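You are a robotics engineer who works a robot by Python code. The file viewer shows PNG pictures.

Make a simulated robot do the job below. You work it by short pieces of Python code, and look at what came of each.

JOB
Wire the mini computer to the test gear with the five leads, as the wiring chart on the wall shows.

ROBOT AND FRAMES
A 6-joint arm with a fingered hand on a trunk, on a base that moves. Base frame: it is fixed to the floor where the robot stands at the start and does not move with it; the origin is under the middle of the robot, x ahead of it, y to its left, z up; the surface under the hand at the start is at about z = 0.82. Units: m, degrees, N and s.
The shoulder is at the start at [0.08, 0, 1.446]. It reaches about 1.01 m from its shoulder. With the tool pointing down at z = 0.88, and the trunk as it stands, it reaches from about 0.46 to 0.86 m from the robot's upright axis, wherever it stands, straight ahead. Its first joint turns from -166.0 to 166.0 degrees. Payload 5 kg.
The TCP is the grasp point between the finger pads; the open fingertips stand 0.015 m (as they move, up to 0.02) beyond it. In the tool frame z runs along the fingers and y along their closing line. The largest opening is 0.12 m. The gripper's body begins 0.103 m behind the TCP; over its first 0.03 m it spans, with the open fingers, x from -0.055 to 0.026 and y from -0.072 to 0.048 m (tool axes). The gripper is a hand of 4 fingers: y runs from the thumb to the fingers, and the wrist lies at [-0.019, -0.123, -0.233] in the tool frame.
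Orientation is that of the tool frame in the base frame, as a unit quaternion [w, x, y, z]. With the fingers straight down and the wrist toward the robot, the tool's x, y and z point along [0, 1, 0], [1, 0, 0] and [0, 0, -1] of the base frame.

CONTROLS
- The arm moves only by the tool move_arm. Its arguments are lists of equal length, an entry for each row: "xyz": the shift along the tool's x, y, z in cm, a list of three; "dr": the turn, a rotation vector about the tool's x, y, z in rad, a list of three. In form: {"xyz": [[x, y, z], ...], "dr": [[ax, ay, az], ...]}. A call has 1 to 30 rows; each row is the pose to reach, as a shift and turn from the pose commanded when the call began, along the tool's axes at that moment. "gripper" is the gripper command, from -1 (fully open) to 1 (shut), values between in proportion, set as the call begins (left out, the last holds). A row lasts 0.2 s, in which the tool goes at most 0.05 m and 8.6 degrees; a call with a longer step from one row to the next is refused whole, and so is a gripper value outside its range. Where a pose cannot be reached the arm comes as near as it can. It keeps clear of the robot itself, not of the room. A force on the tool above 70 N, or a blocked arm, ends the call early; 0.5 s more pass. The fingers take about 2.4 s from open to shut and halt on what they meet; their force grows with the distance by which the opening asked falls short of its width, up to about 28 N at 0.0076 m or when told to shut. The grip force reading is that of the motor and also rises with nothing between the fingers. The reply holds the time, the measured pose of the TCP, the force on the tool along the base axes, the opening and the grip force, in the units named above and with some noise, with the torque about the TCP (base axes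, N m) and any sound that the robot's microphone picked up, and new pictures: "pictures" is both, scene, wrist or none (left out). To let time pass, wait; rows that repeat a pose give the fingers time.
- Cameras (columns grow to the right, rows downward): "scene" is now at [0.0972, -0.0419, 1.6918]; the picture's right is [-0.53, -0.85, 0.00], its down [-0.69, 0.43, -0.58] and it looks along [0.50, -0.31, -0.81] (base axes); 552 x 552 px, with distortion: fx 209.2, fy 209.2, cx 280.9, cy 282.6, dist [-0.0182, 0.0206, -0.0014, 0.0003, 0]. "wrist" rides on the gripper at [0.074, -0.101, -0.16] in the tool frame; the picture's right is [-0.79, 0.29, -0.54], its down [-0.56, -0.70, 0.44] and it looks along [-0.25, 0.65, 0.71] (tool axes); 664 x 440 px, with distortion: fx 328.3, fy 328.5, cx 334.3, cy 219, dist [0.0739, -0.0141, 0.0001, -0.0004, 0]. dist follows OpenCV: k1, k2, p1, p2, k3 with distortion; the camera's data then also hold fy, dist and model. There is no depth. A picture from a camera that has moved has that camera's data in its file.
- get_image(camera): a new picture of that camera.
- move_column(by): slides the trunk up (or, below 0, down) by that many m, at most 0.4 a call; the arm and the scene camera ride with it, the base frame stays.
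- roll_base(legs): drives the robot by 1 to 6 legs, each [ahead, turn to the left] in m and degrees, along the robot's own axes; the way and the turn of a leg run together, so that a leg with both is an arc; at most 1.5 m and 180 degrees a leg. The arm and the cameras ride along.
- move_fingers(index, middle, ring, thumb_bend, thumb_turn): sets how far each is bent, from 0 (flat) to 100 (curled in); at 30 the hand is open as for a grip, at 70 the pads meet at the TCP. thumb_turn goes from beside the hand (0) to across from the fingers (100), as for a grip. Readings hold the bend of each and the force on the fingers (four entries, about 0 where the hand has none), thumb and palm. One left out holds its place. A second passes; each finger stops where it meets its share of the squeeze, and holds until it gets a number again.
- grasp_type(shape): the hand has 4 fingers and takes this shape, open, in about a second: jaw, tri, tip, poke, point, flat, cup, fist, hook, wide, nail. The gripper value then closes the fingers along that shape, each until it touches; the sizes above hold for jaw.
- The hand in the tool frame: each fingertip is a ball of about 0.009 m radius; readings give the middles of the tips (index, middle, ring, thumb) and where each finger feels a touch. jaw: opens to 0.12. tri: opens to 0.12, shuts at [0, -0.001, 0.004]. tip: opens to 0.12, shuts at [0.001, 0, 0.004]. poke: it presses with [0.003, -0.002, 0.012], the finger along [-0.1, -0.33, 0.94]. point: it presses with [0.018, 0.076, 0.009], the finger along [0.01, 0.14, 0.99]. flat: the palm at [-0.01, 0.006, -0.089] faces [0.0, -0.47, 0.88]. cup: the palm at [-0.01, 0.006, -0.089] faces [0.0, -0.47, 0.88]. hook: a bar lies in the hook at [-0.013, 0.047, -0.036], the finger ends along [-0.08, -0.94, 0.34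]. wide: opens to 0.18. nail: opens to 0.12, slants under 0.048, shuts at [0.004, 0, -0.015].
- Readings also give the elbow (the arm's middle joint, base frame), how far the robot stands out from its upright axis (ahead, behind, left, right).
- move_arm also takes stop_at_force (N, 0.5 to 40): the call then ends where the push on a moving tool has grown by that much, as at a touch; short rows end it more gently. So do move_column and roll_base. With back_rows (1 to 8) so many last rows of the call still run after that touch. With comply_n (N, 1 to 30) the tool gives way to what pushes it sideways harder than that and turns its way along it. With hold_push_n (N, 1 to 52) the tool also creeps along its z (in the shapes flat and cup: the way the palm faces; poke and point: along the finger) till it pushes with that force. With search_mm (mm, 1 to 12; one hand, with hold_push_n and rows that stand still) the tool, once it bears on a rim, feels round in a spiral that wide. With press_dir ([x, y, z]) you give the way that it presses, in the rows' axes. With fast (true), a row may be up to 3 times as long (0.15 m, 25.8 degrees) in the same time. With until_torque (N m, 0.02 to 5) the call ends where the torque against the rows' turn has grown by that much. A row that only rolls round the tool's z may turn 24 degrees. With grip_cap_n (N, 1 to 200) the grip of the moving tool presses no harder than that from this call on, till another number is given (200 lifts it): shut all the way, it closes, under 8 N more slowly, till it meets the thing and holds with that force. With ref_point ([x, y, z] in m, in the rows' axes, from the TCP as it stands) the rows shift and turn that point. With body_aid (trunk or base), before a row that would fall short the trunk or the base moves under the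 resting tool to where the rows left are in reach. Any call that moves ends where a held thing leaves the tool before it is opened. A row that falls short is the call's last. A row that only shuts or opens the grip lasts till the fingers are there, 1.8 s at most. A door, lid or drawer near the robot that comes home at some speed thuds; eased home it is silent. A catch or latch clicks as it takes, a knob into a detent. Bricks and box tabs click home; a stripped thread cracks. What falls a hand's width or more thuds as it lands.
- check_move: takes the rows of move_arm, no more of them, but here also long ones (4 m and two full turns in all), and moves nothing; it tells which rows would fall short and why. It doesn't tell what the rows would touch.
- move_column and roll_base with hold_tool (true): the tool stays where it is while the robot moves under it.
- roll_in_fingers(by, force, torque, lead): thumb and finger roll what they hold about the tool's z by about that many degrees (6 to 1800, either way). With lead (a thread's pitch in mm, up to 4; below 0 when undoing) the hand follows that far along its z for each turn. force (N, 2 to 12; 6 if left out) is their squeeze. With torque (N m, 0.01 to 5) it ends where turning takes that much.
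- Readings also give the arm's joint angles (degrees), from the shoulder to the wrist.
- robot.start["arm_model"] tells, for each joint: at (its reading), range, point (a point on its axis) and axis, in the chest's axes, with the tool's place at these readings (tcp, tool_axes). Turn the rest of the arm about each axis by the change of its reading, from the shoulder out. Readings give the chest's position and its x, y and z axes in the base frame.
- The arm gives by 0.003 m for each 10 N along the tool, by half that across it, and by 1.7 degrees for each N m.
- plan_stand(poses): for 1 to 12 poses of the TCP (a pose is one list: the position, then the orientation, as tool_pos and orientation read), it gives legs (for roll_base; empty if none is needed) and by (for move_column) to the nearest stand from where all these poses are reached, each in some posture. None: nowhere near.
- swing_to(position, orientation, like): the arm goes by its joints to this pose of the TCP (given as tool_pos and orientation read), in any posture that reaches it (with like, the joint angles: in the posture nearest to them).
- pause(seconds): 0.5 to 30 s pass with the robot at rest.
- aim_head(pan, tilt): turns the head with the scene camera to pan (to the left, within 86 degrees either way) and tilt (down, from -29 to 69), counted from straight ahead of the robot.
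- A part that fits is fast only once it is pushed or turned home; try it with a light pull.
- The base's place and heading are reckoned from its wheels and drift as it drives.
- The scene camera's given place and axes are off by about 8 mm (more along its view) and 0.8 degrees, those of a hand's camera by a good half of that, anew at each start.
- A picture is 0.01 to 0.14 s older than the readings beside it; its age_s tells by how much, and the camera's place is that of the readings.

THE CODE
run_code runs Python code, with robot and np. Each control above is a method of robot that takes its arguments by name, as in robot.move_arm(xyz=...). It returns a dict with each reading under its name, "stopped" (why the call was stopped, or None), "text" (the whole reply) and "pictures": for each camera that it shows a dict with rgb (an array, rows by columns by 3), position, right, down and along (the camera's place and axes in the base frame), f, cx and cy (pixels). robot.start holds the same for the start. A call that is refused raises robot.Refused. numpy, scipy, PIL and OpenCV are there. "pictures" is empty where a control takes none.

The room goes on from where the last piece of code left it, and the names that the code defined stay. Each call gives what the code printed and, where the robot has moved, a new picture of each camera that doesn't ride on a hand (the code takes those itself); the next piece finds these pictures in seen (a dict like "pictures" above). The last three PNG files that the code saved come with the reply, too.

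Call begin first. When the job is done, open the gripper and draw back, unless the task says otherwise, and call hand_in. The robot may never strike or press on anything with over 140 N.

Request:
begin()

```text
The code runs in /workdir/runs/start0.
clock: 0.0
tool_pos: [0.6729, -0.2434, 1.1758]
orientation: [-0.001, 0.707, 0.707, 0.0]
force: [0.3, 0.4, 0.7]
wrist_torque: [-0.01, -0.03, -0.01]
gripper_width: 0.1195
finger_force: 0.1
shape: jaw
bend: [30.0, 30.0, 30.0, 30.0, 97.0]
finger forces: [0.0, 0.0, 0.1, 0.0, 0.0, 0.1]
fingertips: [[0.0082, 0.0677, 0.0039], [-0.0138, 0.0685, 0.0052], [-0.0362, 0.0691, 0.0004], [0.0005, -0.0697, 0.0014]]
joint angles: [29.3, 41.2, 0.0, 100.6, 18.0, -107.7, -18.5]
elbow: [0.3382, -0.149, 1.1644]
trunk travel left (down, up): [-0.725, 0.115]
robot x, y, heading: [0.0012, -0.0007, -0.1]
stands out: [0.764, 0.296, 0.338, 0.338]
chest position: [-0.0, -0.001, 1.4452]
chest axes: [[1.0, 0.0, -0.0001], [0.0, 1.0, 0.0001], [0.0001, -0.0001, 1.0]]
head pan, tilt: [-31.9, 54.3]
at 0 s; pictures: scene
```

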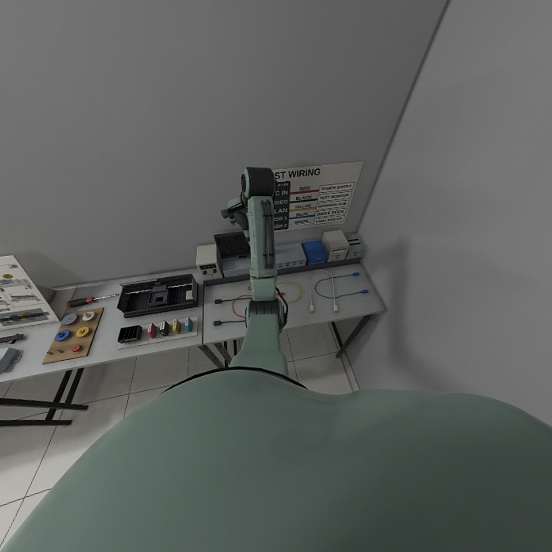

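```python
import json, time
from PIL import Image
print({k:(v if k!='pictures' else None) for k,v in robot.start.items()})
def save(p,name,scale=1,crop=None):
    im=Image.fromarray(p['rgb'])
    if crop: im=im.crop(crop)
    if scale!=1: im=im.resize((int(im.width*scale),int(im.height*scale)),Image.LANCZOS)
    im.save(name)
r=robot.get_image(camera='wrist')
print(r['text'])
p=r['pictures']['wrist']
print({k:v for k,v in p.items() if k!='rgb'})
save(p,'w.png',2)
s=robot.get_image(camera='scene')['pictures']['scene']
print({k:v for k,v in s.items() if k!='rgb'})
save(s,'s.png',5,(180,140,400,360))
```

```text
{'stopped': None, 'text': 'clock: 0.0\ntool_pos: [0.6729, -0.2434, 1.1758]\norientation: [-0.001, 0.707, 0.707, 0.0]\nforce: [0.3, 0.4, 0.7]\nwrist_torque: [-0.01, -0.03, -0.01]\ngripper_width: 0.1195\nfinger_force: 0.1\nshape: jaw\nbend: [30.0, 30.0, 30.0, 30.0, 97.0]\nfinger forces: [0.0, 0.0, 0.1, 0.0, 0.0, 0.1]\nfingertips: [[0.0082, 0.0677, 0.0039], [-0.0138, 0.0685, 0.0052], [-0.0362, 0.0691, 0.0004], [0.0005, -0.0697, 0.0014]]\njoint angles: [29.3, 41.2, 0.0, 100.6, 18.0, -107.7, -18.5]\nelbow: [0.3382, -0.149, 1.1644]\ntrunk travel left (down, up): [-0.725, 0.115]\nrobot x, y, heading: [0.0012, -0.0007, -0.1]\nstands out: [0.764, 0.296, 0.338, 0.338]\nchest position: [-0.0, -0.001, 1.4452]\nchest axes: [[1.0, 0.0, -0.0001], [0.0, 1.0, 0.0001], [0.0001, -0.0001, 1.0]]\nhead pan, tilt: [-31.9, 54.3]', 'clock': 0.0, 'tool_pos': [0.6729, -0.2434, 1.1758], 'orientation': [-0.001, 0.707, 0.707, 0.0], 'force': [0.3, 0.4, 0.7], 'wrist_torque': [-0.01, -0.03, -0.01], 'gripper_width': 0.1195, 'finger_force': 0.1, 'shape': 'jaw', 'bend': [30.0, 30.0, 30.0, 30.0, 97.0], 'finger forces': [0.0, 0.0, 0.1, 0.0, 0.0, 0.1], 'fingertips': [[0.0082, 0.0677, 0.0039], [-0.0138,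 0.0685, 0.0052], [-0.0362, 0.0691, 0.0004], [0.0005, -0.0697, 0.0014]], 'joint angles': [29.3, 41.2, 0.0, 100.6, 18.0, -107.7, -18.5], 'elbow': [0.3382, -0.149, 1.1644], 'trunk travel left (down, up)': [-0.725, 0.115], 'robot x, y, heading': [0.0012, -0.0007, -0.1], 'stands out': [0.764, 0.296, 0.338, 0.338], 'chest position': [-0.0, -0.001, 1.4452], 'chest axes': [[1.0, 0.0, -0.0001], [0.0, 1.0, 0.0001], [0.0001, -0.0001, 1.0]], 'head pan, tilt': [-31.9, 54.3], 'pictures': None, 'arm_model': {'at': [29.31, 41.21, 0.0, 100.62, 18.0, -107.67, -18.52], 'range': [[-164.0, 164.0], [-66.0, 124.0], [0.0, 0.0], [2.0, 147.0], [-164.0, 164.0], [-115.0, 115.0], [-172.0, 172.0]], 'point': [[0.0798, 0.0002, 0.1051], [0.0799, 0.0001, 0.0001], [0.15, -0.0393, -0.0918], [0.3392, -0.1454, -0.2806], [0.4243, -0.1932, -0.219], [0.5488, -0.2631, -0.0373], [0.591, -0.2631, -0.0932]], 'axis': [[0.0001, -0.0001, -1.0], [-0.4895, -0.872, 0.0], [0.0, 0.0, 0.0], [-0.4895, -0.872, 0.0], [0.5387, -0.3024, 0.7863], [-0.2537, -0.9483, -0.1908], [0.6019, -0.0003, -0.7986]], 'slides': [False, False, False, False, False, False, False], 'tcp': [0.6718, -0.2438, -0.2703], 'tool_axes': [[0.0001, 1.0, -0.0004], [1.0, -0.0001, 0.0001], [0.0001, -0.0004, -1.0]]}}
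taken
{'position': array([ 0.5709, -0.1706,  1.3364]), 'right': array([ 0.2875, -0.789 ,  0.543 ]), 'down': array([-0.7004, -0.5598, -0.4428]), 'along': array([ 0.6533, -0.253 , -0.7135]), 'f': 328.3, 'cx': 334.3, 'cy': 219.0, 'fy': 328.5, 'dist': array([ 0.0739, -0.0141,  0.0001, -0.0004,  0.    ]), 'model': 'radial', 'age_s': 0.017}
{'position': array([ 0.0972, -0.0419,  1.6918]), 'right': array([-0.5284, -0.849 ,  0.    ]), 'down': array([-0.6892,  0.429 , -0.584 ]), 'along': array([ 0.4958, -0.3086, -0.8118]), 'f': 209.2, 'cx': 280.9, 'cy': 282.6, 'fy': 209.2, 'dist': array([-0.0182,  0.0206, -0.0014,  0.0003,  0.    ]), 'model': 'radial', 'age_s': 0.026}
at 0 s; pictures: w.png, s.png
```

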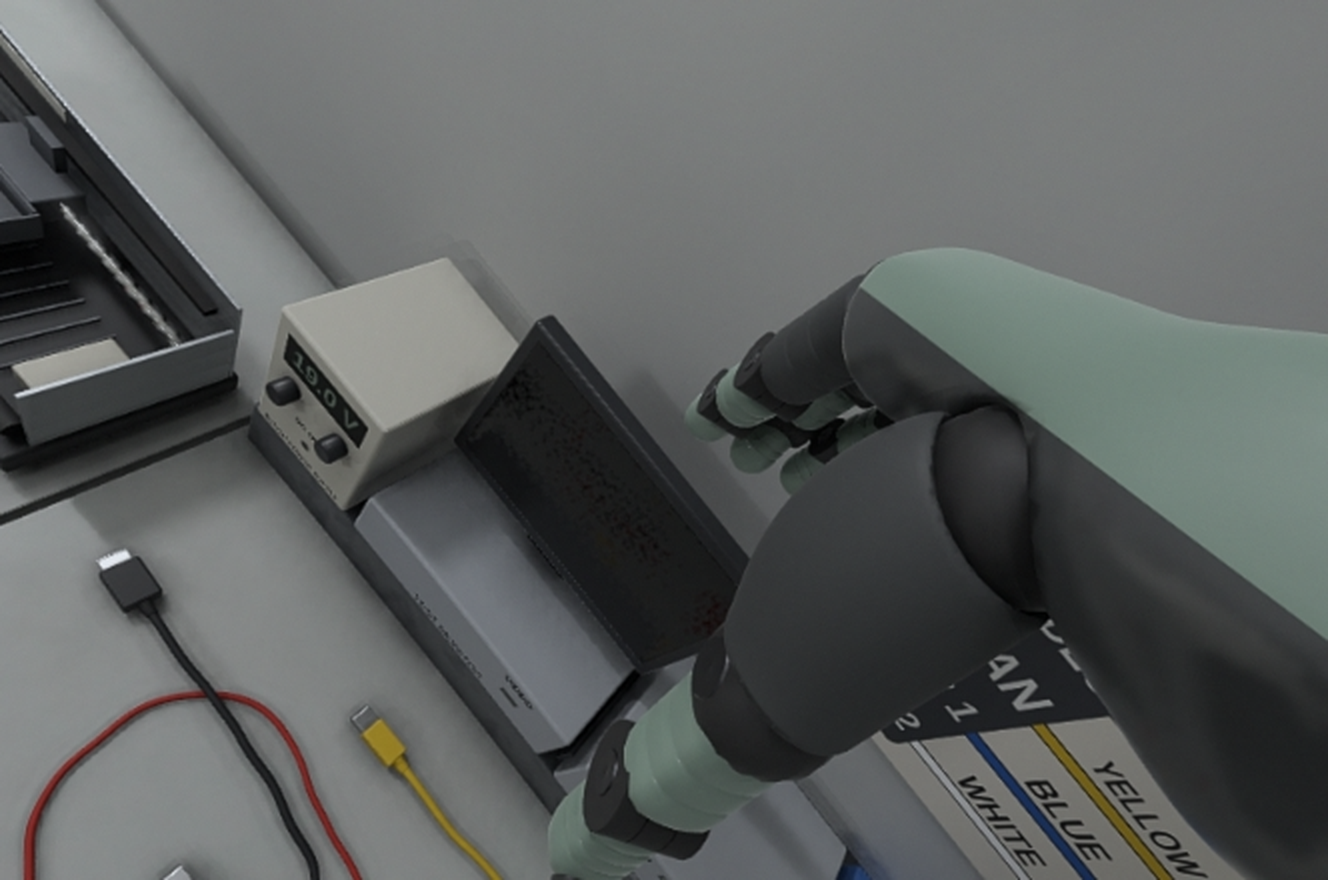

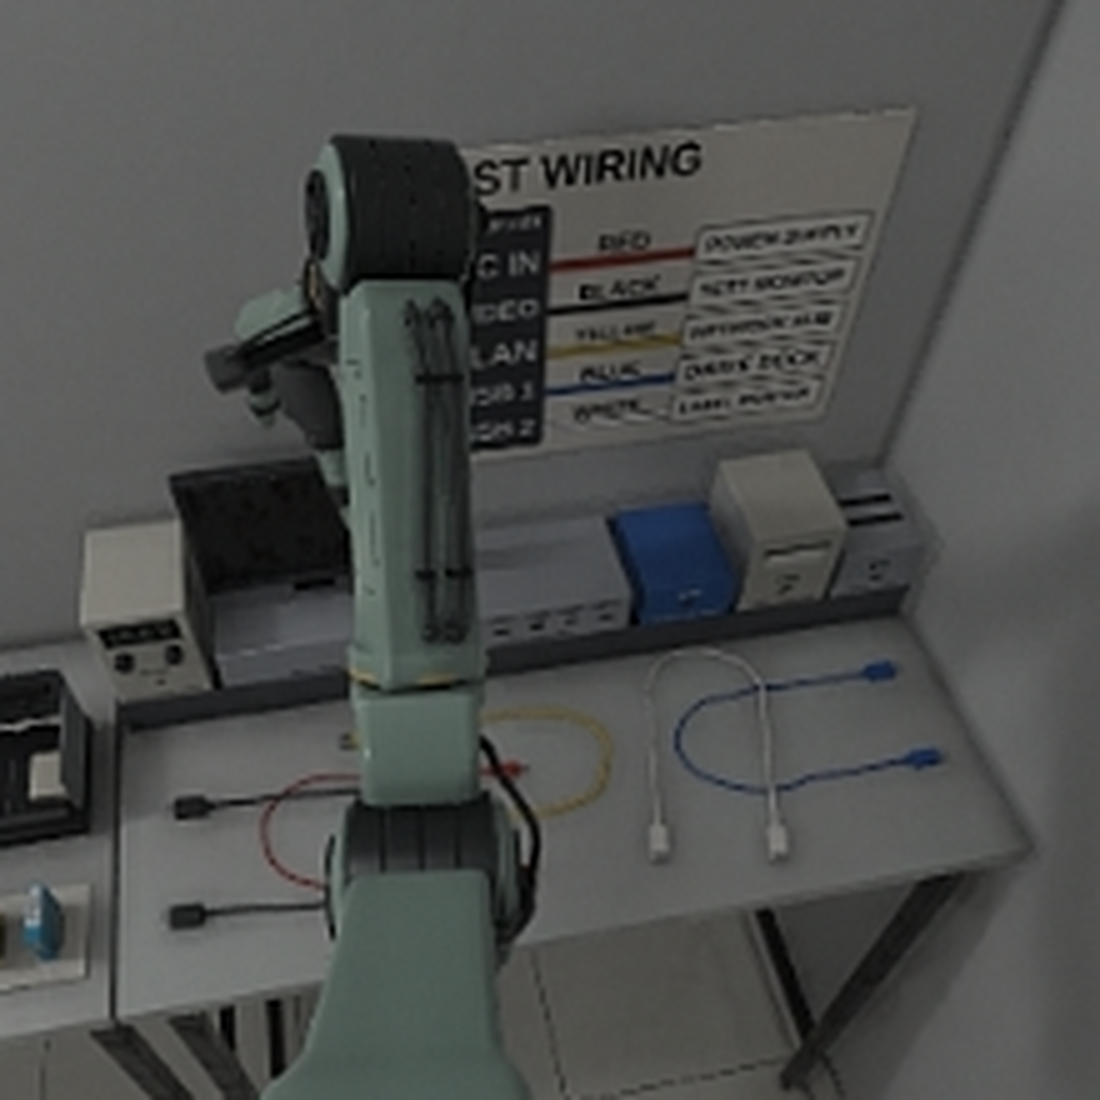

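```python
import cv2
from scipy.spatial.transform import Rotation as Rot
np.set_printoptions(precision=4,suppress=True,linewidth=150)
def K(p): return np.array([[p['f'],0,p['cx']],[0,p.get('fy',p['f']),p['cy']],[0,0,1.]])
def Rc(p): return np.array([p['right'],p['down'],p['along']]).T
def ray(p,u,v):
    x=cv2.undistortPointsIter(np.array([[[u,v]]],float),K(p),np.array(p['dist'],float),None,None,(3,50,1e-9))[0,0]
    d=Rc(p)@np.array([x[0],x[1],1.]); return d/np.linalg.norm(d)
def onz(p,u,v,z):
    d=ray(p,u,v); o=np.array(p['position']); return o+d*(z-o[2])/d[2]
def onplane(p,u,v,P0,n):
    d=ray(p,u,v); o=np.array(p['position']); return o+d*np.dot(np.array(P0)-o,n)/np.dot(d,n)
def proj(p,X):
    X=np.atleast_2d(np.array(X,float)); Xc=(X-p['position'])@Rc(p)
    uv,_=cv2.projectPoints(Xc,np.zeros(3),np.zeros(3),K(p),np.array(p['dist'],float)); return uv[:,0]
def tri(obs):
    A=np.zeros((3,3));b=np.zeros(3)
    for p,u,v in obs:
        d=ray(p,u,v);M=np.eye(3)-np.outer(d,d);A+=M;b+=M@p['position']
    X=np.linalg.solve(A,b)
    return X,[ (proj(p,X)[0]-[u,v]).round(1) for p,u,v in obs]
def c(u,v): return (180+u/5-0.4,140+v/5-0.4)
for n,uv in dict(FL=c(113,1022),FR=c(1032,850),BL=c(120,730),BR=c(905,615),blk1=c(190,805),blk2=c(188,915),w1=c(658,840),w2=c(778,840),b1=c(878,670),b2=c(925,757),red=c(510,768)).items():
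    print(n,onz(s,*uv,0.82))
print(onz(p,125/2,580/2,0.825),onz(p,380/2,738/2,0.825))
```

```text
FL [0.5331 0.081  0.82  ]
FR [ 0.2346 -0.7106  0.82  ]
BL [ 0.8215 -0.029   0.82  ]
BR [ 0.5124 -0.8187  0.82  ]
blk1 [ 0.7003 -0.0562  0.82  ]
blk2 [ 0.5925 -0.0108  0.82  ]
w1 [ 0.4302 -0.418   0.82  ]
w2 [ 0.37   -0.5144  0.82  ]
b1 [ 0.4711 -0.7389  0.82  ]
b2 [ 0.3644 -0.701   0.82  ]
red [ 0.5729 -0.3421  0.82  ]
[ 0.687  -0.0644  0.825 ] [ 0.6688 -0.2441  0.825 ]
at 0 s; pictures: none, as the robot has not moved
```

```python
am=robot.start['arm_model']
def q2R(q): return Rot.from_quat([q[1],q[2],q[3],q[0]]).as_matrix()
def R2q(R):
    q=Rot.from_matrix(R).as_quat(); return [float(q[3]),float(q[0]),float(q[1]),float(q[2])]
def orth(R):
    U,_,Vt=np.linalg.svd(R); return U@Vt
AT=np.array(am['at']);PT=np.array(am['point']);AX=np.array(am['axis']);RG=np.array(am['range'])
T0=np.array(am['tcp']);R0=orth(np.array(am['tool_axes']).T)
def fk(q,full=False):
    R=np.eye(3);t=np.zeros(3);pts=[]
    for i in range(7):
        pts.append(R@PT[i]+t)
        if i==2: continue
        Ri=Rot.from_rotvec(AX[i]/np.linalg.norm(AX[i])*np.radians(q[i]-AT[i])).as_matrix()
        t=R@(PT[i]-Ri@PT[i])+t;R=R@Ri
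    if full: return R@T0+t,R@R0,pts
    return R@T0+t,R@R0
from scipy.optimize import least_squares
IDX=[0,1,3,4,5,6]
def ik(P,R,q0,chest=None,Rch=None):
    if chest is None: chest=np.array(last['chest position']) if 'chest position' in last else np.array(last['chest_position'])
    if Rch is None: Rch=np.array(last['chest axes'] if 'chest axes' in last else last['chest_axes']).T
    Pc=Rch.T@(np.array(P)-chest);Rq=Rch.T@R
    def f(x):
        q=np.zeros(7);q[IDX]=x;a,b=fk(q)
        return np.r_[(a-Pc)*1000,Rot.from_matrix(b@Rq.T).as_rotvec()*200]
    x0=np.clip(np.array(q0,float)[IDX],RG[IDX,0]+.01,RG[IDX,1]-.01)
    r=least_squares(f,x0,bounds=(RG[IDX,0],RG[IDX,1]),max_nfev=60)
    q=np.zeros(7);q[IDX]=r.x
    return q,np.linalg.norm(r.fun)
last=robot.start
print(last.keys())
Rt=q2R(last['orientation']);Pt=np.array(last['tool_pos'])
CAMP=Rt.T@(p['position']-Pt);CAMR=orth(Rt.T@Rc(p))
print(CAMP,CAMR)
print(fk(AT,True))
r=robot.pause(seconds=0.5);print(r.keys());print(r['text'])
```

```text
dict_keys(['stopped', 'text', 'clock', 'tool_pos', 'orientation', 'force', 'wrist_torque', 'gripper_width', 'finger_force', 'shape', 'bend', 'finger forces', 'fingertips', 'joint angles', 'elbow', 'trunk travel left (down, up)', 'robot x, y, heading', 'stands out', 'chest position', 'chest axes', 'head pan, tilt', 'pictures', 'arm_model'])
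[ 0.073  -0.1022 -0.1604] [[-0.7883 -0.5605 -0.254 ]
 [ 0.2867 -0.6998  0.6543]
 [-0.5445  0.443   0.7123]]
(array([ 0.6718, -0.2438, -0.2703]), array([[ 0.0001,  1.    ,  0.0001],
       [ 1.    , -0.0001, -0.0004],
       [-0.0004,  0.0001, -1.    ]]), [array([0.0798, 0.0002, 0.1051]), array([0.0799, 0.0001, 0.0001]), array([ 0.15  , -0.0393, -0.0918]), array([ 0.3392, -0.1454, -0.2806]), array([ 0.4243, -0.1932, -0.219 ]), array([ 0.5488, -0.2631, -0.0373]), array([ 0.591 , -0.2631, -0.0932])])
dict_keys(['stopped', 'text', 'clock', 'tool_pos', 'orientation', 'force', 'mean force', 'wrist_torque', 'gripper_width', 'finger_force', 'shape', 'bend', 'finger forces', 'fingertips', 'joint angles', 'elbow', 'trunk travel left (down, up)', 'robot x, y, heading', 'stands out', 'chest position', 'chest axes', 'head pan, tilt', 'pictures'])
clock: 0.5
tool_pos: [0.6729, -0.2435, 1.1759]
orientation: [-0.001, 0.707, 0.707, 0.0]
force: [0.0, 0.1, -0.5]
mean force: [-0.2, 0.01, -0.19]
wrist_torque: [-0.03, 0.0, 0.0]
gripper_width: 0.1195
finger_force: 0.1
shape: jaw
bend: [30.0, 30.0, 30.0, 30.0, 97.0]
finger forces: [0.0, 0.1, 0.1, 0.0, 0.0, 0.0]
fingertips: [[0.0082, 0.0677, 0.0039], [-0.0138, 0.0685, 0.0052], [-0.0362, 0.0691, 0.0004], [0.0005, -0.0697, 0.0014]]
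joint angles: [29.3, 41.2, 0.0, 100.6, 18.0, -107.7, -18.5]
elbow: [0.3382, -0.149, 1.1644]
trunk travel left (down, up): [-0.725, 0.115]
robot x, y, heading: [0.0012, -0.0007, -0.1]
stands out: [0.764, 0.296, 0.338, 0.338]
chest position: [-0.0, -0.001, 1.4452]
chest axes: [[1.0, 0.0, -0.0001], [0.0, 1.0, 0.0001], [0.0001, -0.0001, 1.0]]
head pan, tilt: [-31.9, 54.3]
at 1 s; pictures: scene
```

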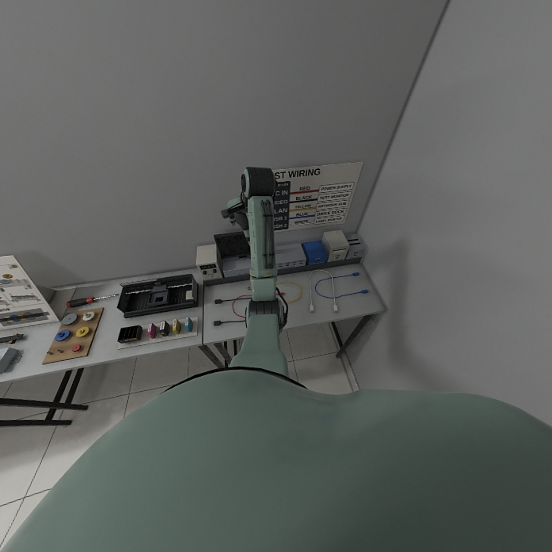

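```python
TH=np.radians(-20.7)
def Rz(a): return Rot.from_euler('z',a,degrees=True).as_matrix()
def Ry(a): return Rot.from_euler('y',a,degrees=True).as_matrix()
def Rx(a): return Rot.from_euler('x',a,degrees=True).as_matrix()
RB=Rz(np.degrees(TH))
def B(u,v,z): return RB@np.array([u,v,z],float)
def toB(P): return np.array(P)@RB
RD=np.array([[0,1,0],[1,0,0],[0,0,-1.]]).T
def upd(r):
    global last
    last=r; return r
def pose(r=None):
    r=r or last
    return np.array(r['tool_pos']),q2R(r['orientation'])
def rows_to(P,R,P0,R0_,step=0.04,astep=7,minrows=1):
    d=R0_.T@(np.array(P)-P0);rv=Rot.from_matrix(R0_.T@R).as_rotvec()
    n=int(max(minrows,np.ceil(np.linalg.norm(d)/step),np.ceil(np.degrees(np.linalg.norm(rv))/astep)))
    return [(d*100*(i+1)/n).tolist() for i in range(n)],[(rv*(i+1)/n).tolist() for i in range(n)]
def brief(r):
    P,R=pose(r)
    print('t',r['clock'],'B',toB(P),'F',np.round(toB(r.get('mean force',r['force'])),1),'w',r['gripper_width'],'ff',r['finger_force'],'q',r['joint angles'],'STOP:'+str(r['stopped']) if r['stopped'] else '')
    known=set(r.keys())
    for l in r['text'].split('\n'):
        k=l.split(':')[0]
        if k not in BASEKEYS: print('   >>',l)
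BASEKEYS=set(r.keys())
def mv(P,R=None,step=0.04,astep=7,quiet=False,chk=True,**kw):
    P0,R0_=pose()
    if R is None: R=R0_
    xyz,dr=rows_to(P,R,P0,R0_,step,astep)
    if len(xyz)>30:
        Pm=(P0+np.array(P))/2;Rm=R0_@Rot.from_rotvec(np.array(dr[-1])/2).as_matrix()
        r=mv(Pm,Rm,step,astep,True,chk,**kw)
        if r['stopped']: brief(r); return r
        return mv(P,R,step,astep,quiet,chk,**kw)
    if chk:
        q=np.array(last['joint angles'],float)
        for a,b in zip(xyz,dr):
            q,e=ik(P0+R0_@np.array(a)/100,R0_@Rot.from_rotvec(b).as_matrix(),q)
            if e>2: raise Exception(f'IK fail on path at {toB(P0+R0_@np.array(a)/100)} q={q} e={e}')
    r=upd(robot.move_arm(xyz=xyz,dr=dr,**kw))
    if not quiet: brief(r)
    return r
def wimg():
    return robot.get_image(camera='wrist')['pictures']['wrist']
def simg():
    return robot.get_image(camera='scene')['pictures']['scene']
upd(r)
print(toB(pose()[0]))
P=B(0.60,0.33,1.10);R=RB@RD
print(ik(P,R,last['joint angles']))
r=mv(P,R)
s=simg();save(s,'s.png',5,(180,140,400,360))
```

```text
[0.7155 0.0101 1.1759]
(array([ -14.4489,   29.3041,    0.    ,  108.0486,  -20.986 , -104.7175,   23.7814]), np.float64(2.0663591572805382e-13))
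t 2.9 B [0.5993 0.3289 1.0999] F [ 1.   0.9 -0.3] w 0.1197 ff 0.0 q [-14.5, 29.1, 0.0, 108.4, -21.1, -104.7, 23.5] 
   >> joints allow a turn about the tool's z of: [30.0, -100.0]
at 3 s; pictures: scene, s.png
```

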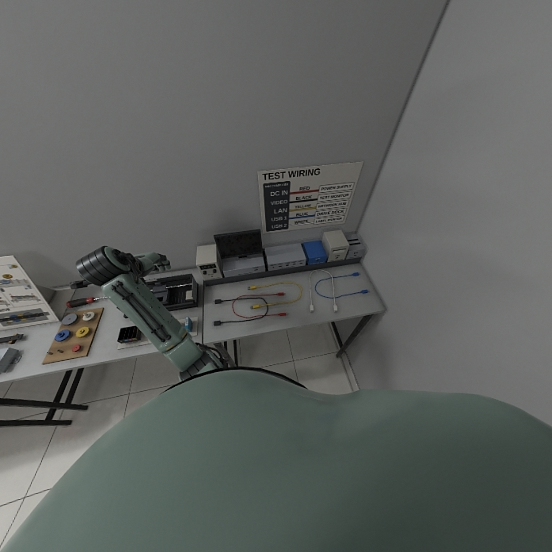

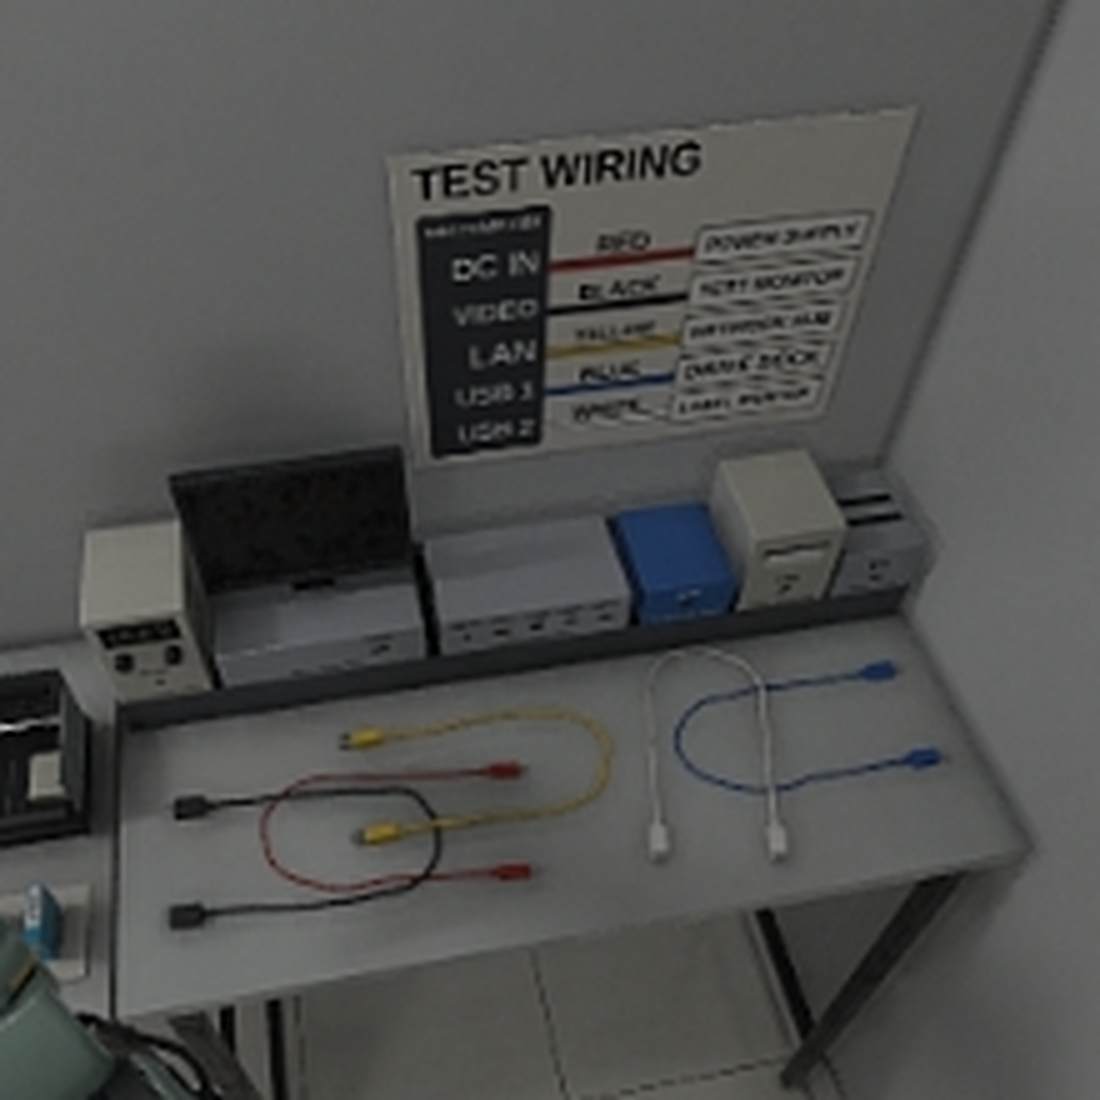

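```python
def rect(p,O,ex,ey,w,h,res):
    # picture of the plane with top-left corner O (base), ex right, ey down
    W,H=int(w/res),int(h/res)
    gx,gy=np.meshgrid(np.arange(W)*res,np.arange(H)*res)
    X=np.array(O)+gx[...,None]*np.array(ex)+gy[...,None]*np.array(ey)
    Xc=(X-p['position'])@Rc(p)
    x=Xc[...,0]/Xc[...,2];y=Xc[...,1]/Xc[...,2];r2=x*x+y*y
    k1,k2,p1,p2,k3=p['dist'];f=1+k1*r2+k2*r2*r2
    xd=x*f+2*p1*x*y+p2*(r2+2*x*x);yd=y*f+p1*(r2+2*y*y)+2*p2*x*y
    U=xd*p['f']+p['cx'];V=yd*p.get('fy',p['f'])+p['cy']
    bad=(Xc[...,2]<0.01)|(r2>3.0);U[bad]=-10
    return cv2.remap(p['rgb'],U.astype('f4'),V.astype('f4'),cv2.INTER_CUBIC)
def gam(a,g=0.7): return (255*(a/255.)**g).astype('u1')
SV=[]
R=RB@Ry(-15)@RD
for v in [0.08,-0.08,-0.22]:
    mv(B(0.68,v,1.0),R)
    w=wimg();SV.append(w)
    Image.fromarray(gam(w['rgb'])).resize((1328,880),Image.LANCZOS).save(f'w{len(SV)}.png')
```

```text
t 5.1 B [0.6815 0.0794 0.9995] F [-0.1 -0.5  0.8] w 0.1197 ff 0.1 q [16.5, 10.8, 0.0, 109.5, -3.6, -68.2, 4.1] 
   >> joints allow a turn about the tool's z of: [100.0, -120.0]
t 7.0 B [ 0.6777 -0.0816  1.0012] F [ 0.2 -0.   0.1] w 0.1197 ff 0.0 q [37.4, 13.2, 0.0, 106.9, 13.8, -70.2, -15.4] 
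   >> joints allow a turn about the tool's z of: [110.0, -100.0]
t 8.3 B [ 0.6795 -0.2179  0.9967] F [ 0.5  0.8 -1.3] w 0.1197 ff 0.1 q [52.7, 20.5, 0.0, 95.1, 26.6, -70.2, -30.7] 
   >> joints allow a turn about the tool's z of: [140.0, -140.0]
at 8 s; pictures: scene, w1.png, w2.png, w3.png
```

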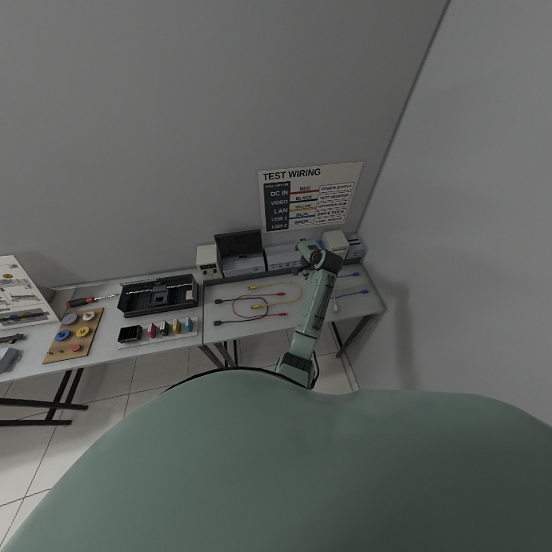

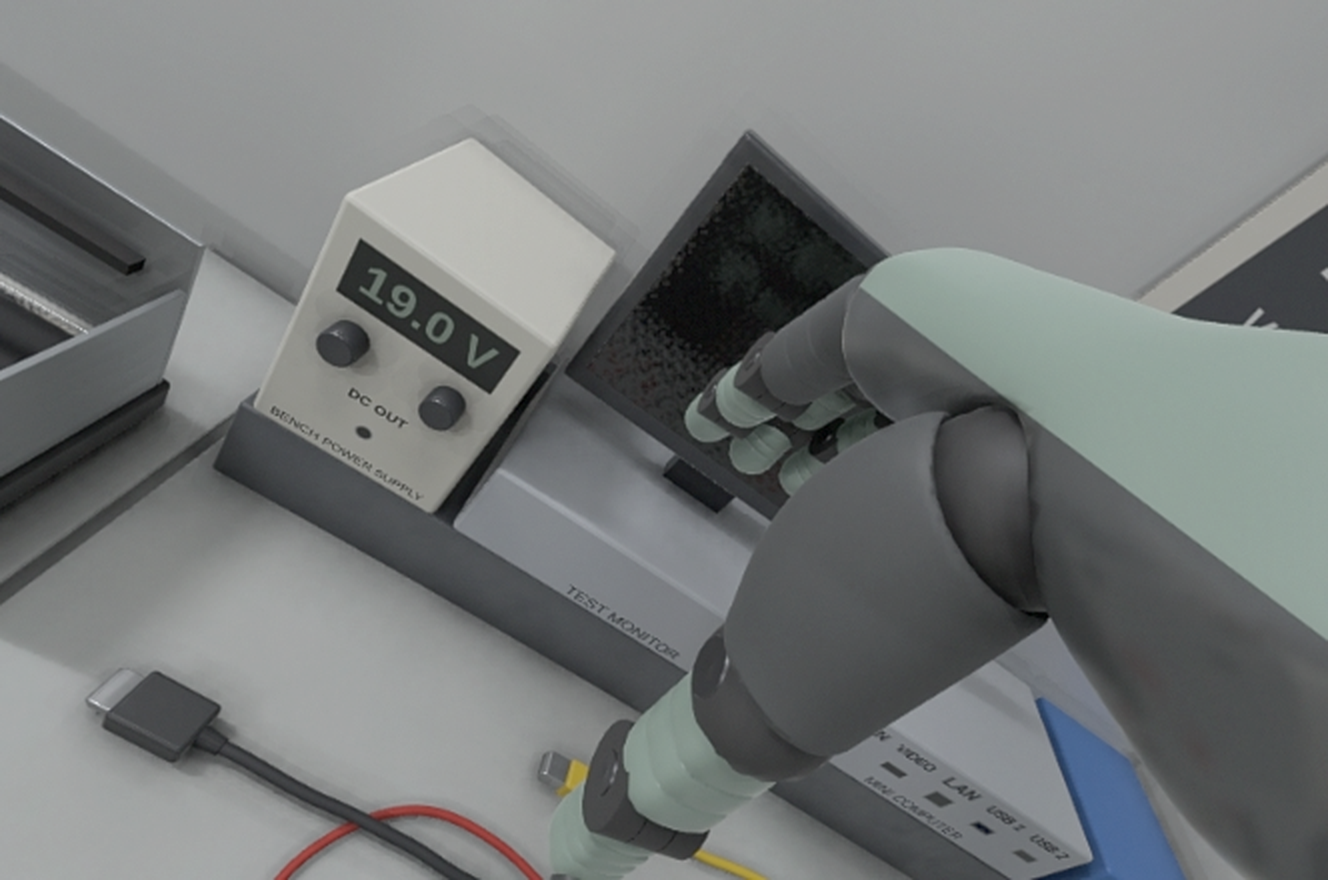

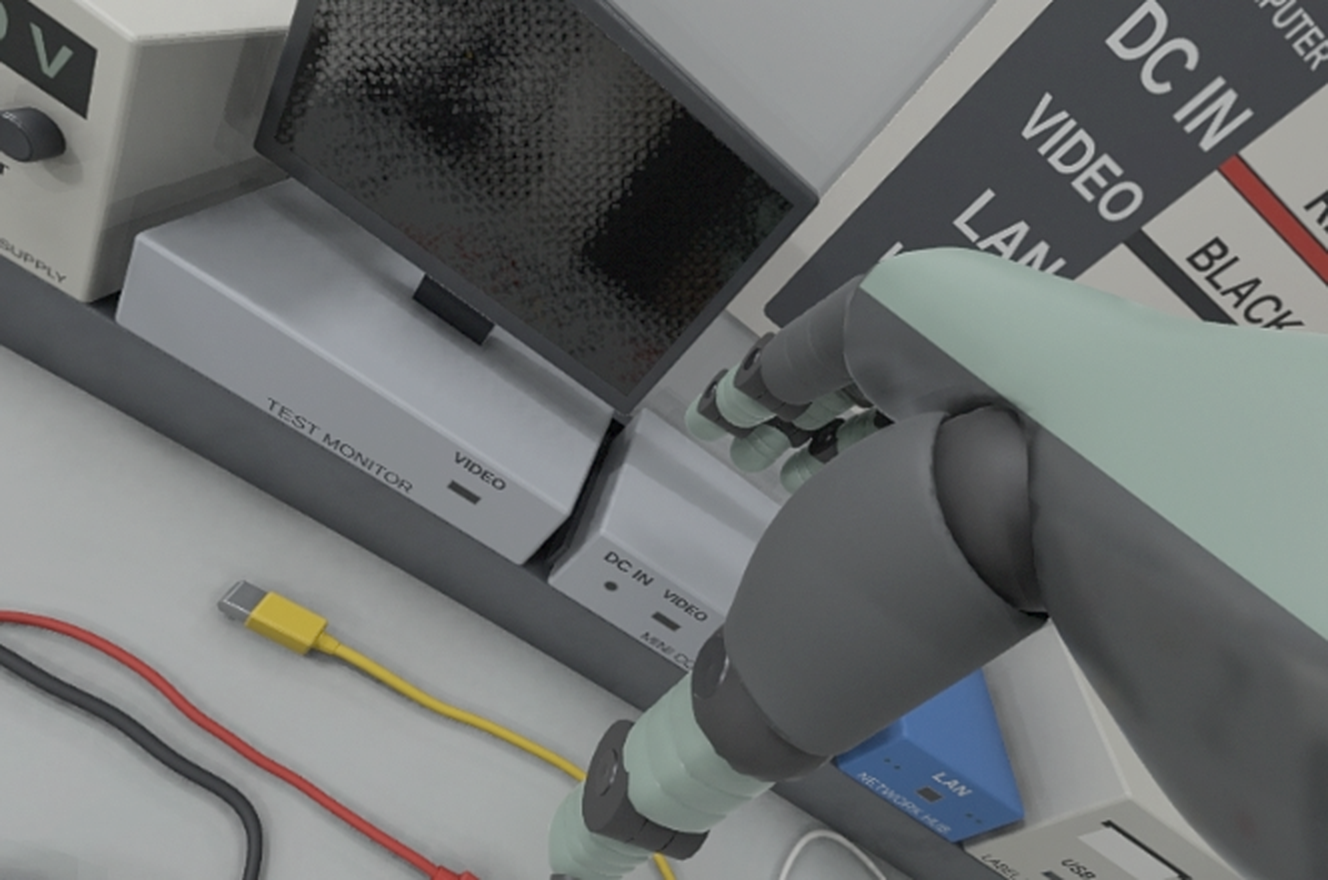

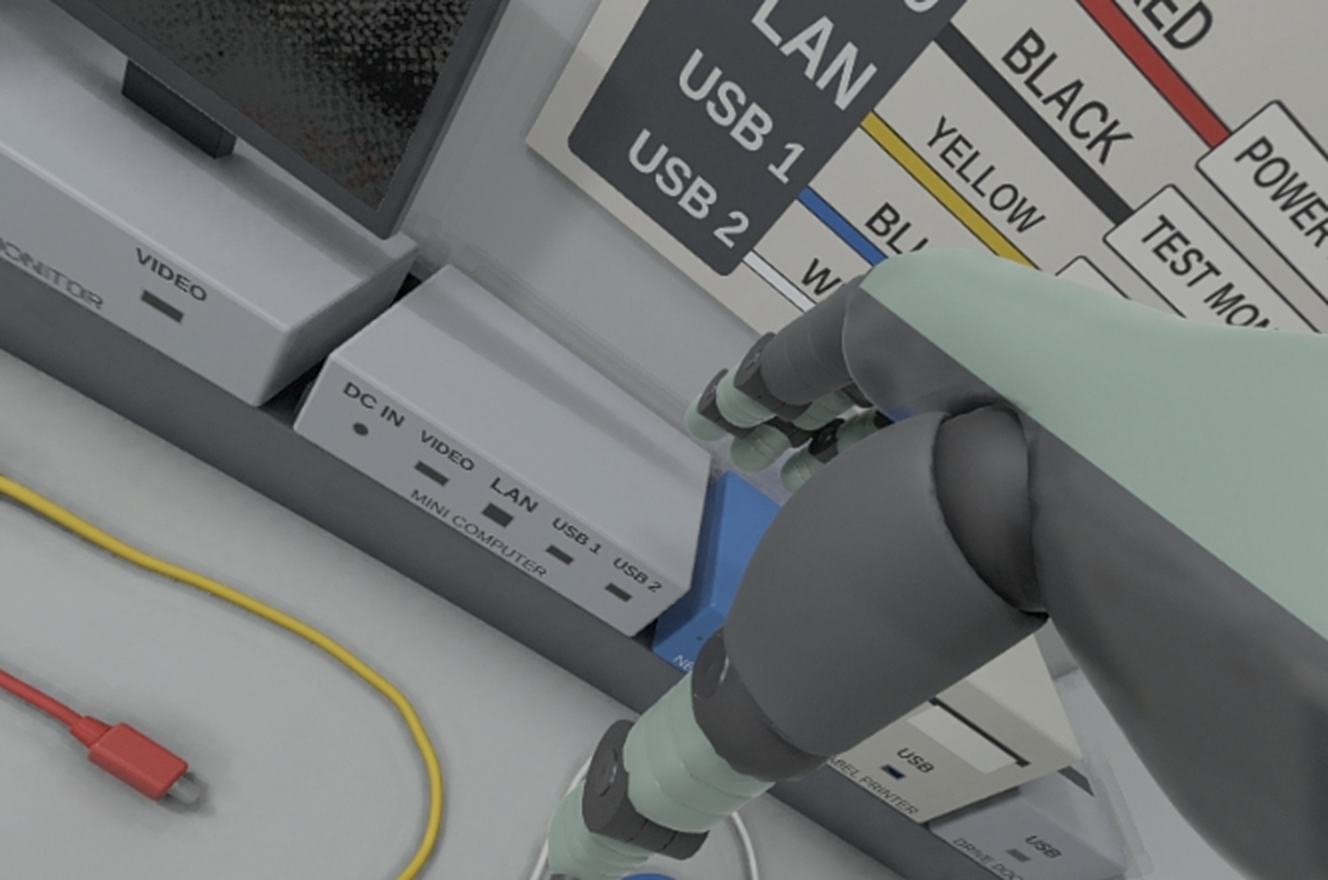

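```python
def h(i,u,v): return (SV[i],(u+.5)/2-.5,(v+.5)/2-.5)
for n,o in dict(mvid=[h(1,463,491),h(2,162,305)],dcin=[h(1,610,586),h(2,360,429)],vid=[h(0,893,769),h(1,666,621),h(2,431,473)],lan=[h(0,937,799),h(2,497,514)],usb1=[h(0,982,827),h(2,559,554)],usb2=[h(0,1024,855),h(2,619,592)],
  psu_tr=[h(0,554,346),h(1,133,42)],pc_tl=[h(1,588,538),h(2,328,360)],pc_bl=[h(1,548,581),h(2,294,430)],mon_tl=[h(0,494,470),h(1,137,236)]).items():
    X,e=tri(o);print(n,toB(X),e)
for w in SV: print(toB(w['position']),w['age_s'])
```

```text
mvid [ 0.7664 -0.0224  0.8928] [array([ 0.3, -0.5]), array([-0.5,  0.5])]
dcin [ 0.7635 -0.1086  0.8935] [array([ 0.3, -0.5]), array([-0.5,  0.5])]
vid [ 0.763  -0.1438  0.894 ] [array([0. , 0.3]), array([ 0.1, -0.7]), array([-0.1,  0.4])]
lan [ 0.7628 -0.1786  0.8938] [array([ 0.1, -0.4]), array([-0.3,  0.4])]
usb1 [ 0.762  -0.2137  0.8944] [array([-0.,  0.]), array([ 0., -0.])]
usb2 [ 0.7622 -0.25    0.8936] [array([ 0. , -0.1]), array([-0.1,  0.1])]
psu_tr [0.7682 0.1445 0.9884] [array([-0.6,  0.8]), array([ 0.6, -1. ])]
pc_tl [ 0.7679 -0.0834  0.9113] [array([ 1.5, -2. ]), array([-1.9,  2.1])]
pc_bl [ 0.7671 -0.0848  0.8683] [array([ 0.1, -0.2]), array([-0.2,  0.2])]
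mon_tl [0.7702 0.1331 0.9152] [array([ 0., -0.]), array([-0.1,  0. ])]
[0.5421 0.1536 1.1284] 0.024
[ 0.5392 -0.0062  1.131 ] 0.039
[ 0.5407 -0.1444  1.1253] 0.022
at 8 s; pictures: none, as the robot has not moved
```

```python
mv(B(0.64,-0.10,0.96),RB@RD)
def hold(g=None,n=1,**kw):
    if g is not None: kw['gripper']=float(g)
    return upd(robot.move_arm(xyz=[[0,0,0]]*n,dr=[[0,0,0]]*n,**kw))
ims=[]
for sh in ['tip','nail','tri']:
    r=upd(robot.grasp_type(shape=sh))
    for g in [0.4,0.7]:
        r=hold(g,3)
        print(sh,g,r['gripper_width'],r['bend'],r['fingertips'])
        ims.append(gam(wimg()['rgb']))
Image.fromarray(np.vstack([np.hstack(ims[i:i+2]) for i in (0,2,4)])).save('a.png')
```

```text
t 9.6 B [ 0.6411 -0.0989  0.9605] F [ 0.5 -0.1 -1. ] w 0.1197 ff 0.1 q [39.1, 15.9, 0.0, 102.5, 11.0, -82.7, -15.9] 
   >> joints allow a turn about the tool's z of: [100.0, -100.0]
tip 0.4 0.035 [57.0, 93.0, 95.0, 58.0, 100.0] [[0.0004, 0.0273, 0.0047], [-0.0112, -0.0037, -0.0553], [-0.0329, -0.0088, -0.0663], [-0.0003, -0.0276, 0.0044]]
tip 0.7 0.0168 [63.0, 93.0, 95.0, 65.0, 100.0] [[0.0008, 0.0175, 0.0052], [-0.0112, -0.0037, -0.0553], [-0.0333, -0.0085, -0.0666], [-0.0007, -0.0175, 0.0041]]
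nail 0.4 0.0355 [70.0, 93.0, 95.0, 48.0, 100.0] [[0.0032, 0.0271, -0.0152], [-0.0116, -0.004, -0.056], [-0.0333, -0.0089, -0.0645], [0.0028, -0.028, -0.0167]]
nail 0.7 0.0193 [73.0, 93.0, 95.0, 48.0, 100.0] [[0.0035, 0.0183, -0.0149], [-0.0108, -0.0042, -0.055], [-0.0329, -0.0091, -0.0656], [0.0032, -0.019, -0.0166]]
tri 0.4 0.0353 [58.0, 58.0, 95.0, 58.0, 100.0] [[0.0109, 0.0273, 0.0055], [-0.0108, 0.0268, 0.0044], [-0.0327, -0.0073, -0.0645], [0.0004, -0.0273, 0.0042]]
tri 0.7 0.02 [64.0, 64.0, 95.0, 63.0, 100.0] [[0.011, 0.018, 0.0041], [-0.0116, 0.0175, 0.0051], [-0.034, -0.008, -0.0661], [0.0001, -0.0192, 0.0027]]
at 25 s; pictures: scene, a.png
```

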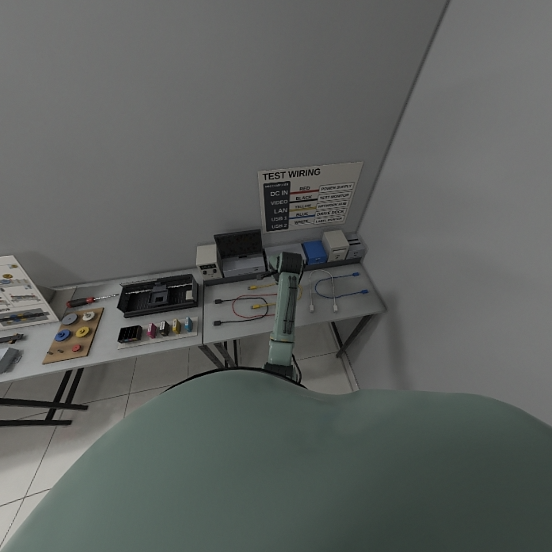

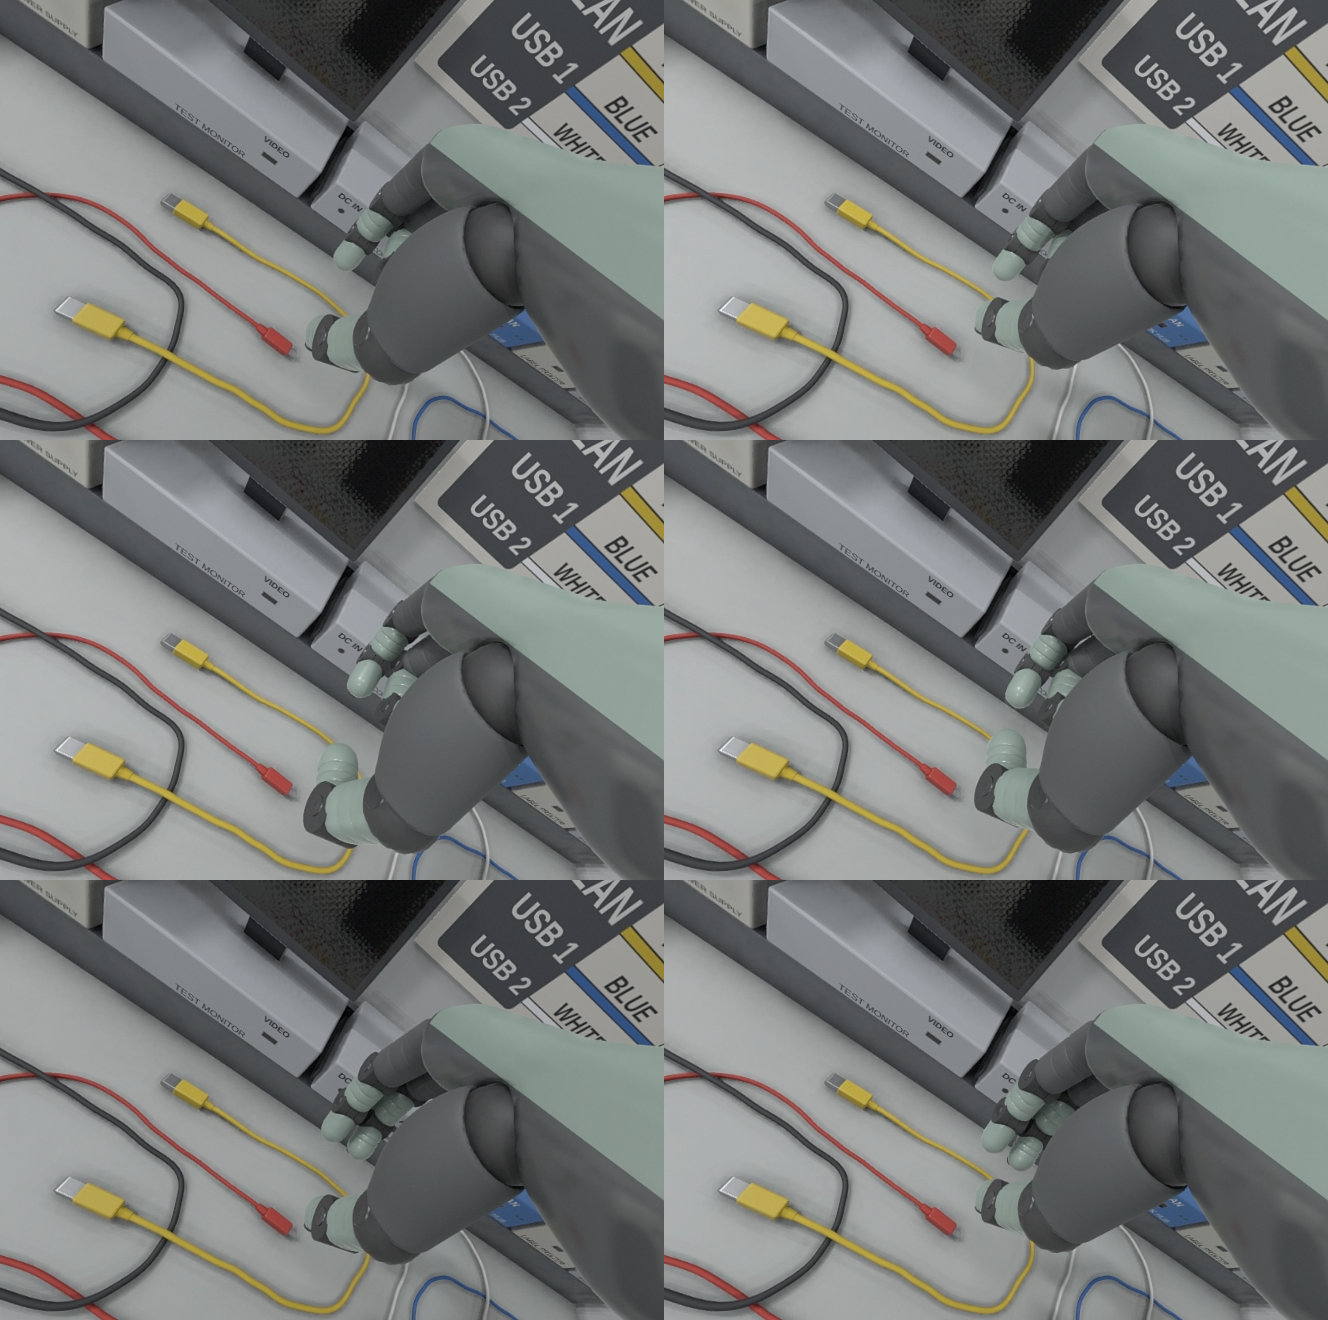

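```python
for n,o in dict(scr_bl=[h(0,567,372),h(1,254,146)],scr_br=[h(1,626,413),h(2,387,237)],chart_bl=[h(1,765,315),h(2,567,145)],yel_tip=[h(0,540,770),h(1,220,603)],pc_back=[h(1,645,408),h(2,448,266)],knob=[h(0,437,408),h(1,10,137)]).items():
    X,e=tri(o);print(n,toB(X),e)
print('screen tl',toB(onplane(SV[0],749/2,130/2,B(0.825,0,0),B(1,0,0))),'riser bottom',toB(onplane(SV[0],215/2,465/2,B(0.765,0,0),B(1,0,0))))
def RT(yaw,tilt=0,roll=0):
    # yaw: direction of the plug axis (tool x) in the bench frame; tilt: fingers lean toward it; roll about it
    return RB@Rz(yaw)@Rx(roll)@Ry(-tilt)@Rz(-90)@RD
print(RB.T@RT(90),RB.T@RT(0,30))
for y in [-90,-45,0,45,90,135,180]:
    for v in [0.2,-0.1,-0.35,-0.52]:
        q,e=ik(B(0.65,v,0.83),RT(y,20),[30,40,0,60,0,-60,0]);print(y,v,q.round(0),round(e))
```

```text
scr_bl [0.8211 0.1299 0.9481] [array([-0.4,  0.5]), array([ 0.4, -0.6])]
scr_br [ 0.8234 -0.068   0.945 ] [array([ 0.4, -0.5]), array([-0.4,  0.5])]
chart_bl [ 0.8922 -0.1051  1.009 ] [array([ 0.4, -0.4]), array([-0.3,  0.4])]
yel_tip [0.7078 0.0322 0.8236] [array([-0.7,  1.5]), array([ 1.1, -1.4])]
pc_back [ 0.8782 -0.0868  0.919 ] [array([-0.1,  0.2]), array([ 0.2, -0.2])]
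knob [0.7592 0.1677 0.9354] [array([-1.2,  1.8]), array([ 1.6, -2. ])]
screen tl [0.825  0.1303 1.086 ] riser bottom [0.765  0.2349 0.8305]
[[-0.  1.  0.]
 [ 1. -0.  0.]
 [ 0.  0. -1.]] [[ 0.866  0.     0.5  ]
 [ 0.    -1.    -0.   ]
 [ 0.5    0.    -0.866]]
-90 0.2 [   4.   53.    0.   18.   -3. -101.  172.] 126
-90 -0.1 [  25.   48.    0.   27.  -18. -104.  172.] 50
-90 -0.35 [ 43.  55.   0.  12. -28. -83. 168.] 63
-90 -0.52 [ 55.  56.   0.  12. -33. -69. 158.] 110
-45 0.2 [ -8.  52.   0.  16. -25. -95. 172.] 23
-45 -0.1 [ 18.  35.   0.  46. -38. -98. 145.] 0
-45 -0.35 [ 41.  50.   0.  16. -44. -72. 137.] 0
-45 -0.52 [ 56.  53.   0.  12. -46. -53. 128.] 48
0 0.2 [-11.  28.   0.  58. -41. -92. 129.] 0
0 -0.1 [ 21.  14.   0.  80. -38. -76. 100.] 0
0 -0.35 [ 49.  24.   0.  64. -29. -57.  78.] 0
0 -0.52 [ 63.  52.   0.  12. -33. -29.  79.] 4
45 0.2 [ -4.  11.   0.  83. -31. -66.  82.] 0
45 -0.1 [ 36.   7.   0.  88.  -5. -54.  38.] 0
45 -0.35 [ 62.  26.   0.  61.  18. -49.   4.] 0
45 -0.52 [ 71.  53.   0.  12.  36. -28. -24.] 29
90 0.2 [ 11.  11.   0.  83.  12. -55.  13.] 0
90 -0.1 [ 47.  18.   0.  73.  34. -67. -27.] 0
90 -0.35 [ 67.  53.   0.  12.  47. -56. -63.] 13
90 -0.52 [ 74.  55.   0.  12.  45. -47. -68.] 89
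135 0.2 [ 19.  27.   0.  59.  40. -73. -44.] 0
135 -0.1 [ 48.  45.   0.  27.  42. -81. -76.] 0
135 -0.35 [ 64.  56.   0.  12.  37. -71. -93.] 74
135 -0.52 [ 71.  58.   0.  12.  35. -63. -99.] 145
180 0.2 [ 16.  53.   0.  12.  38. -79. -91.] 21
180 -0.1 [  41.   55.    0.   12.   28.  -88. -109.] 44
180 -0.35 [  57.   58.    0.   12.   19.  -83. -125.] 109
180 -0.52 [  66.   60.    0.   12.   14.  -74. -134.] 173
at 25 s; pictures: none, as the robot has not moved
```

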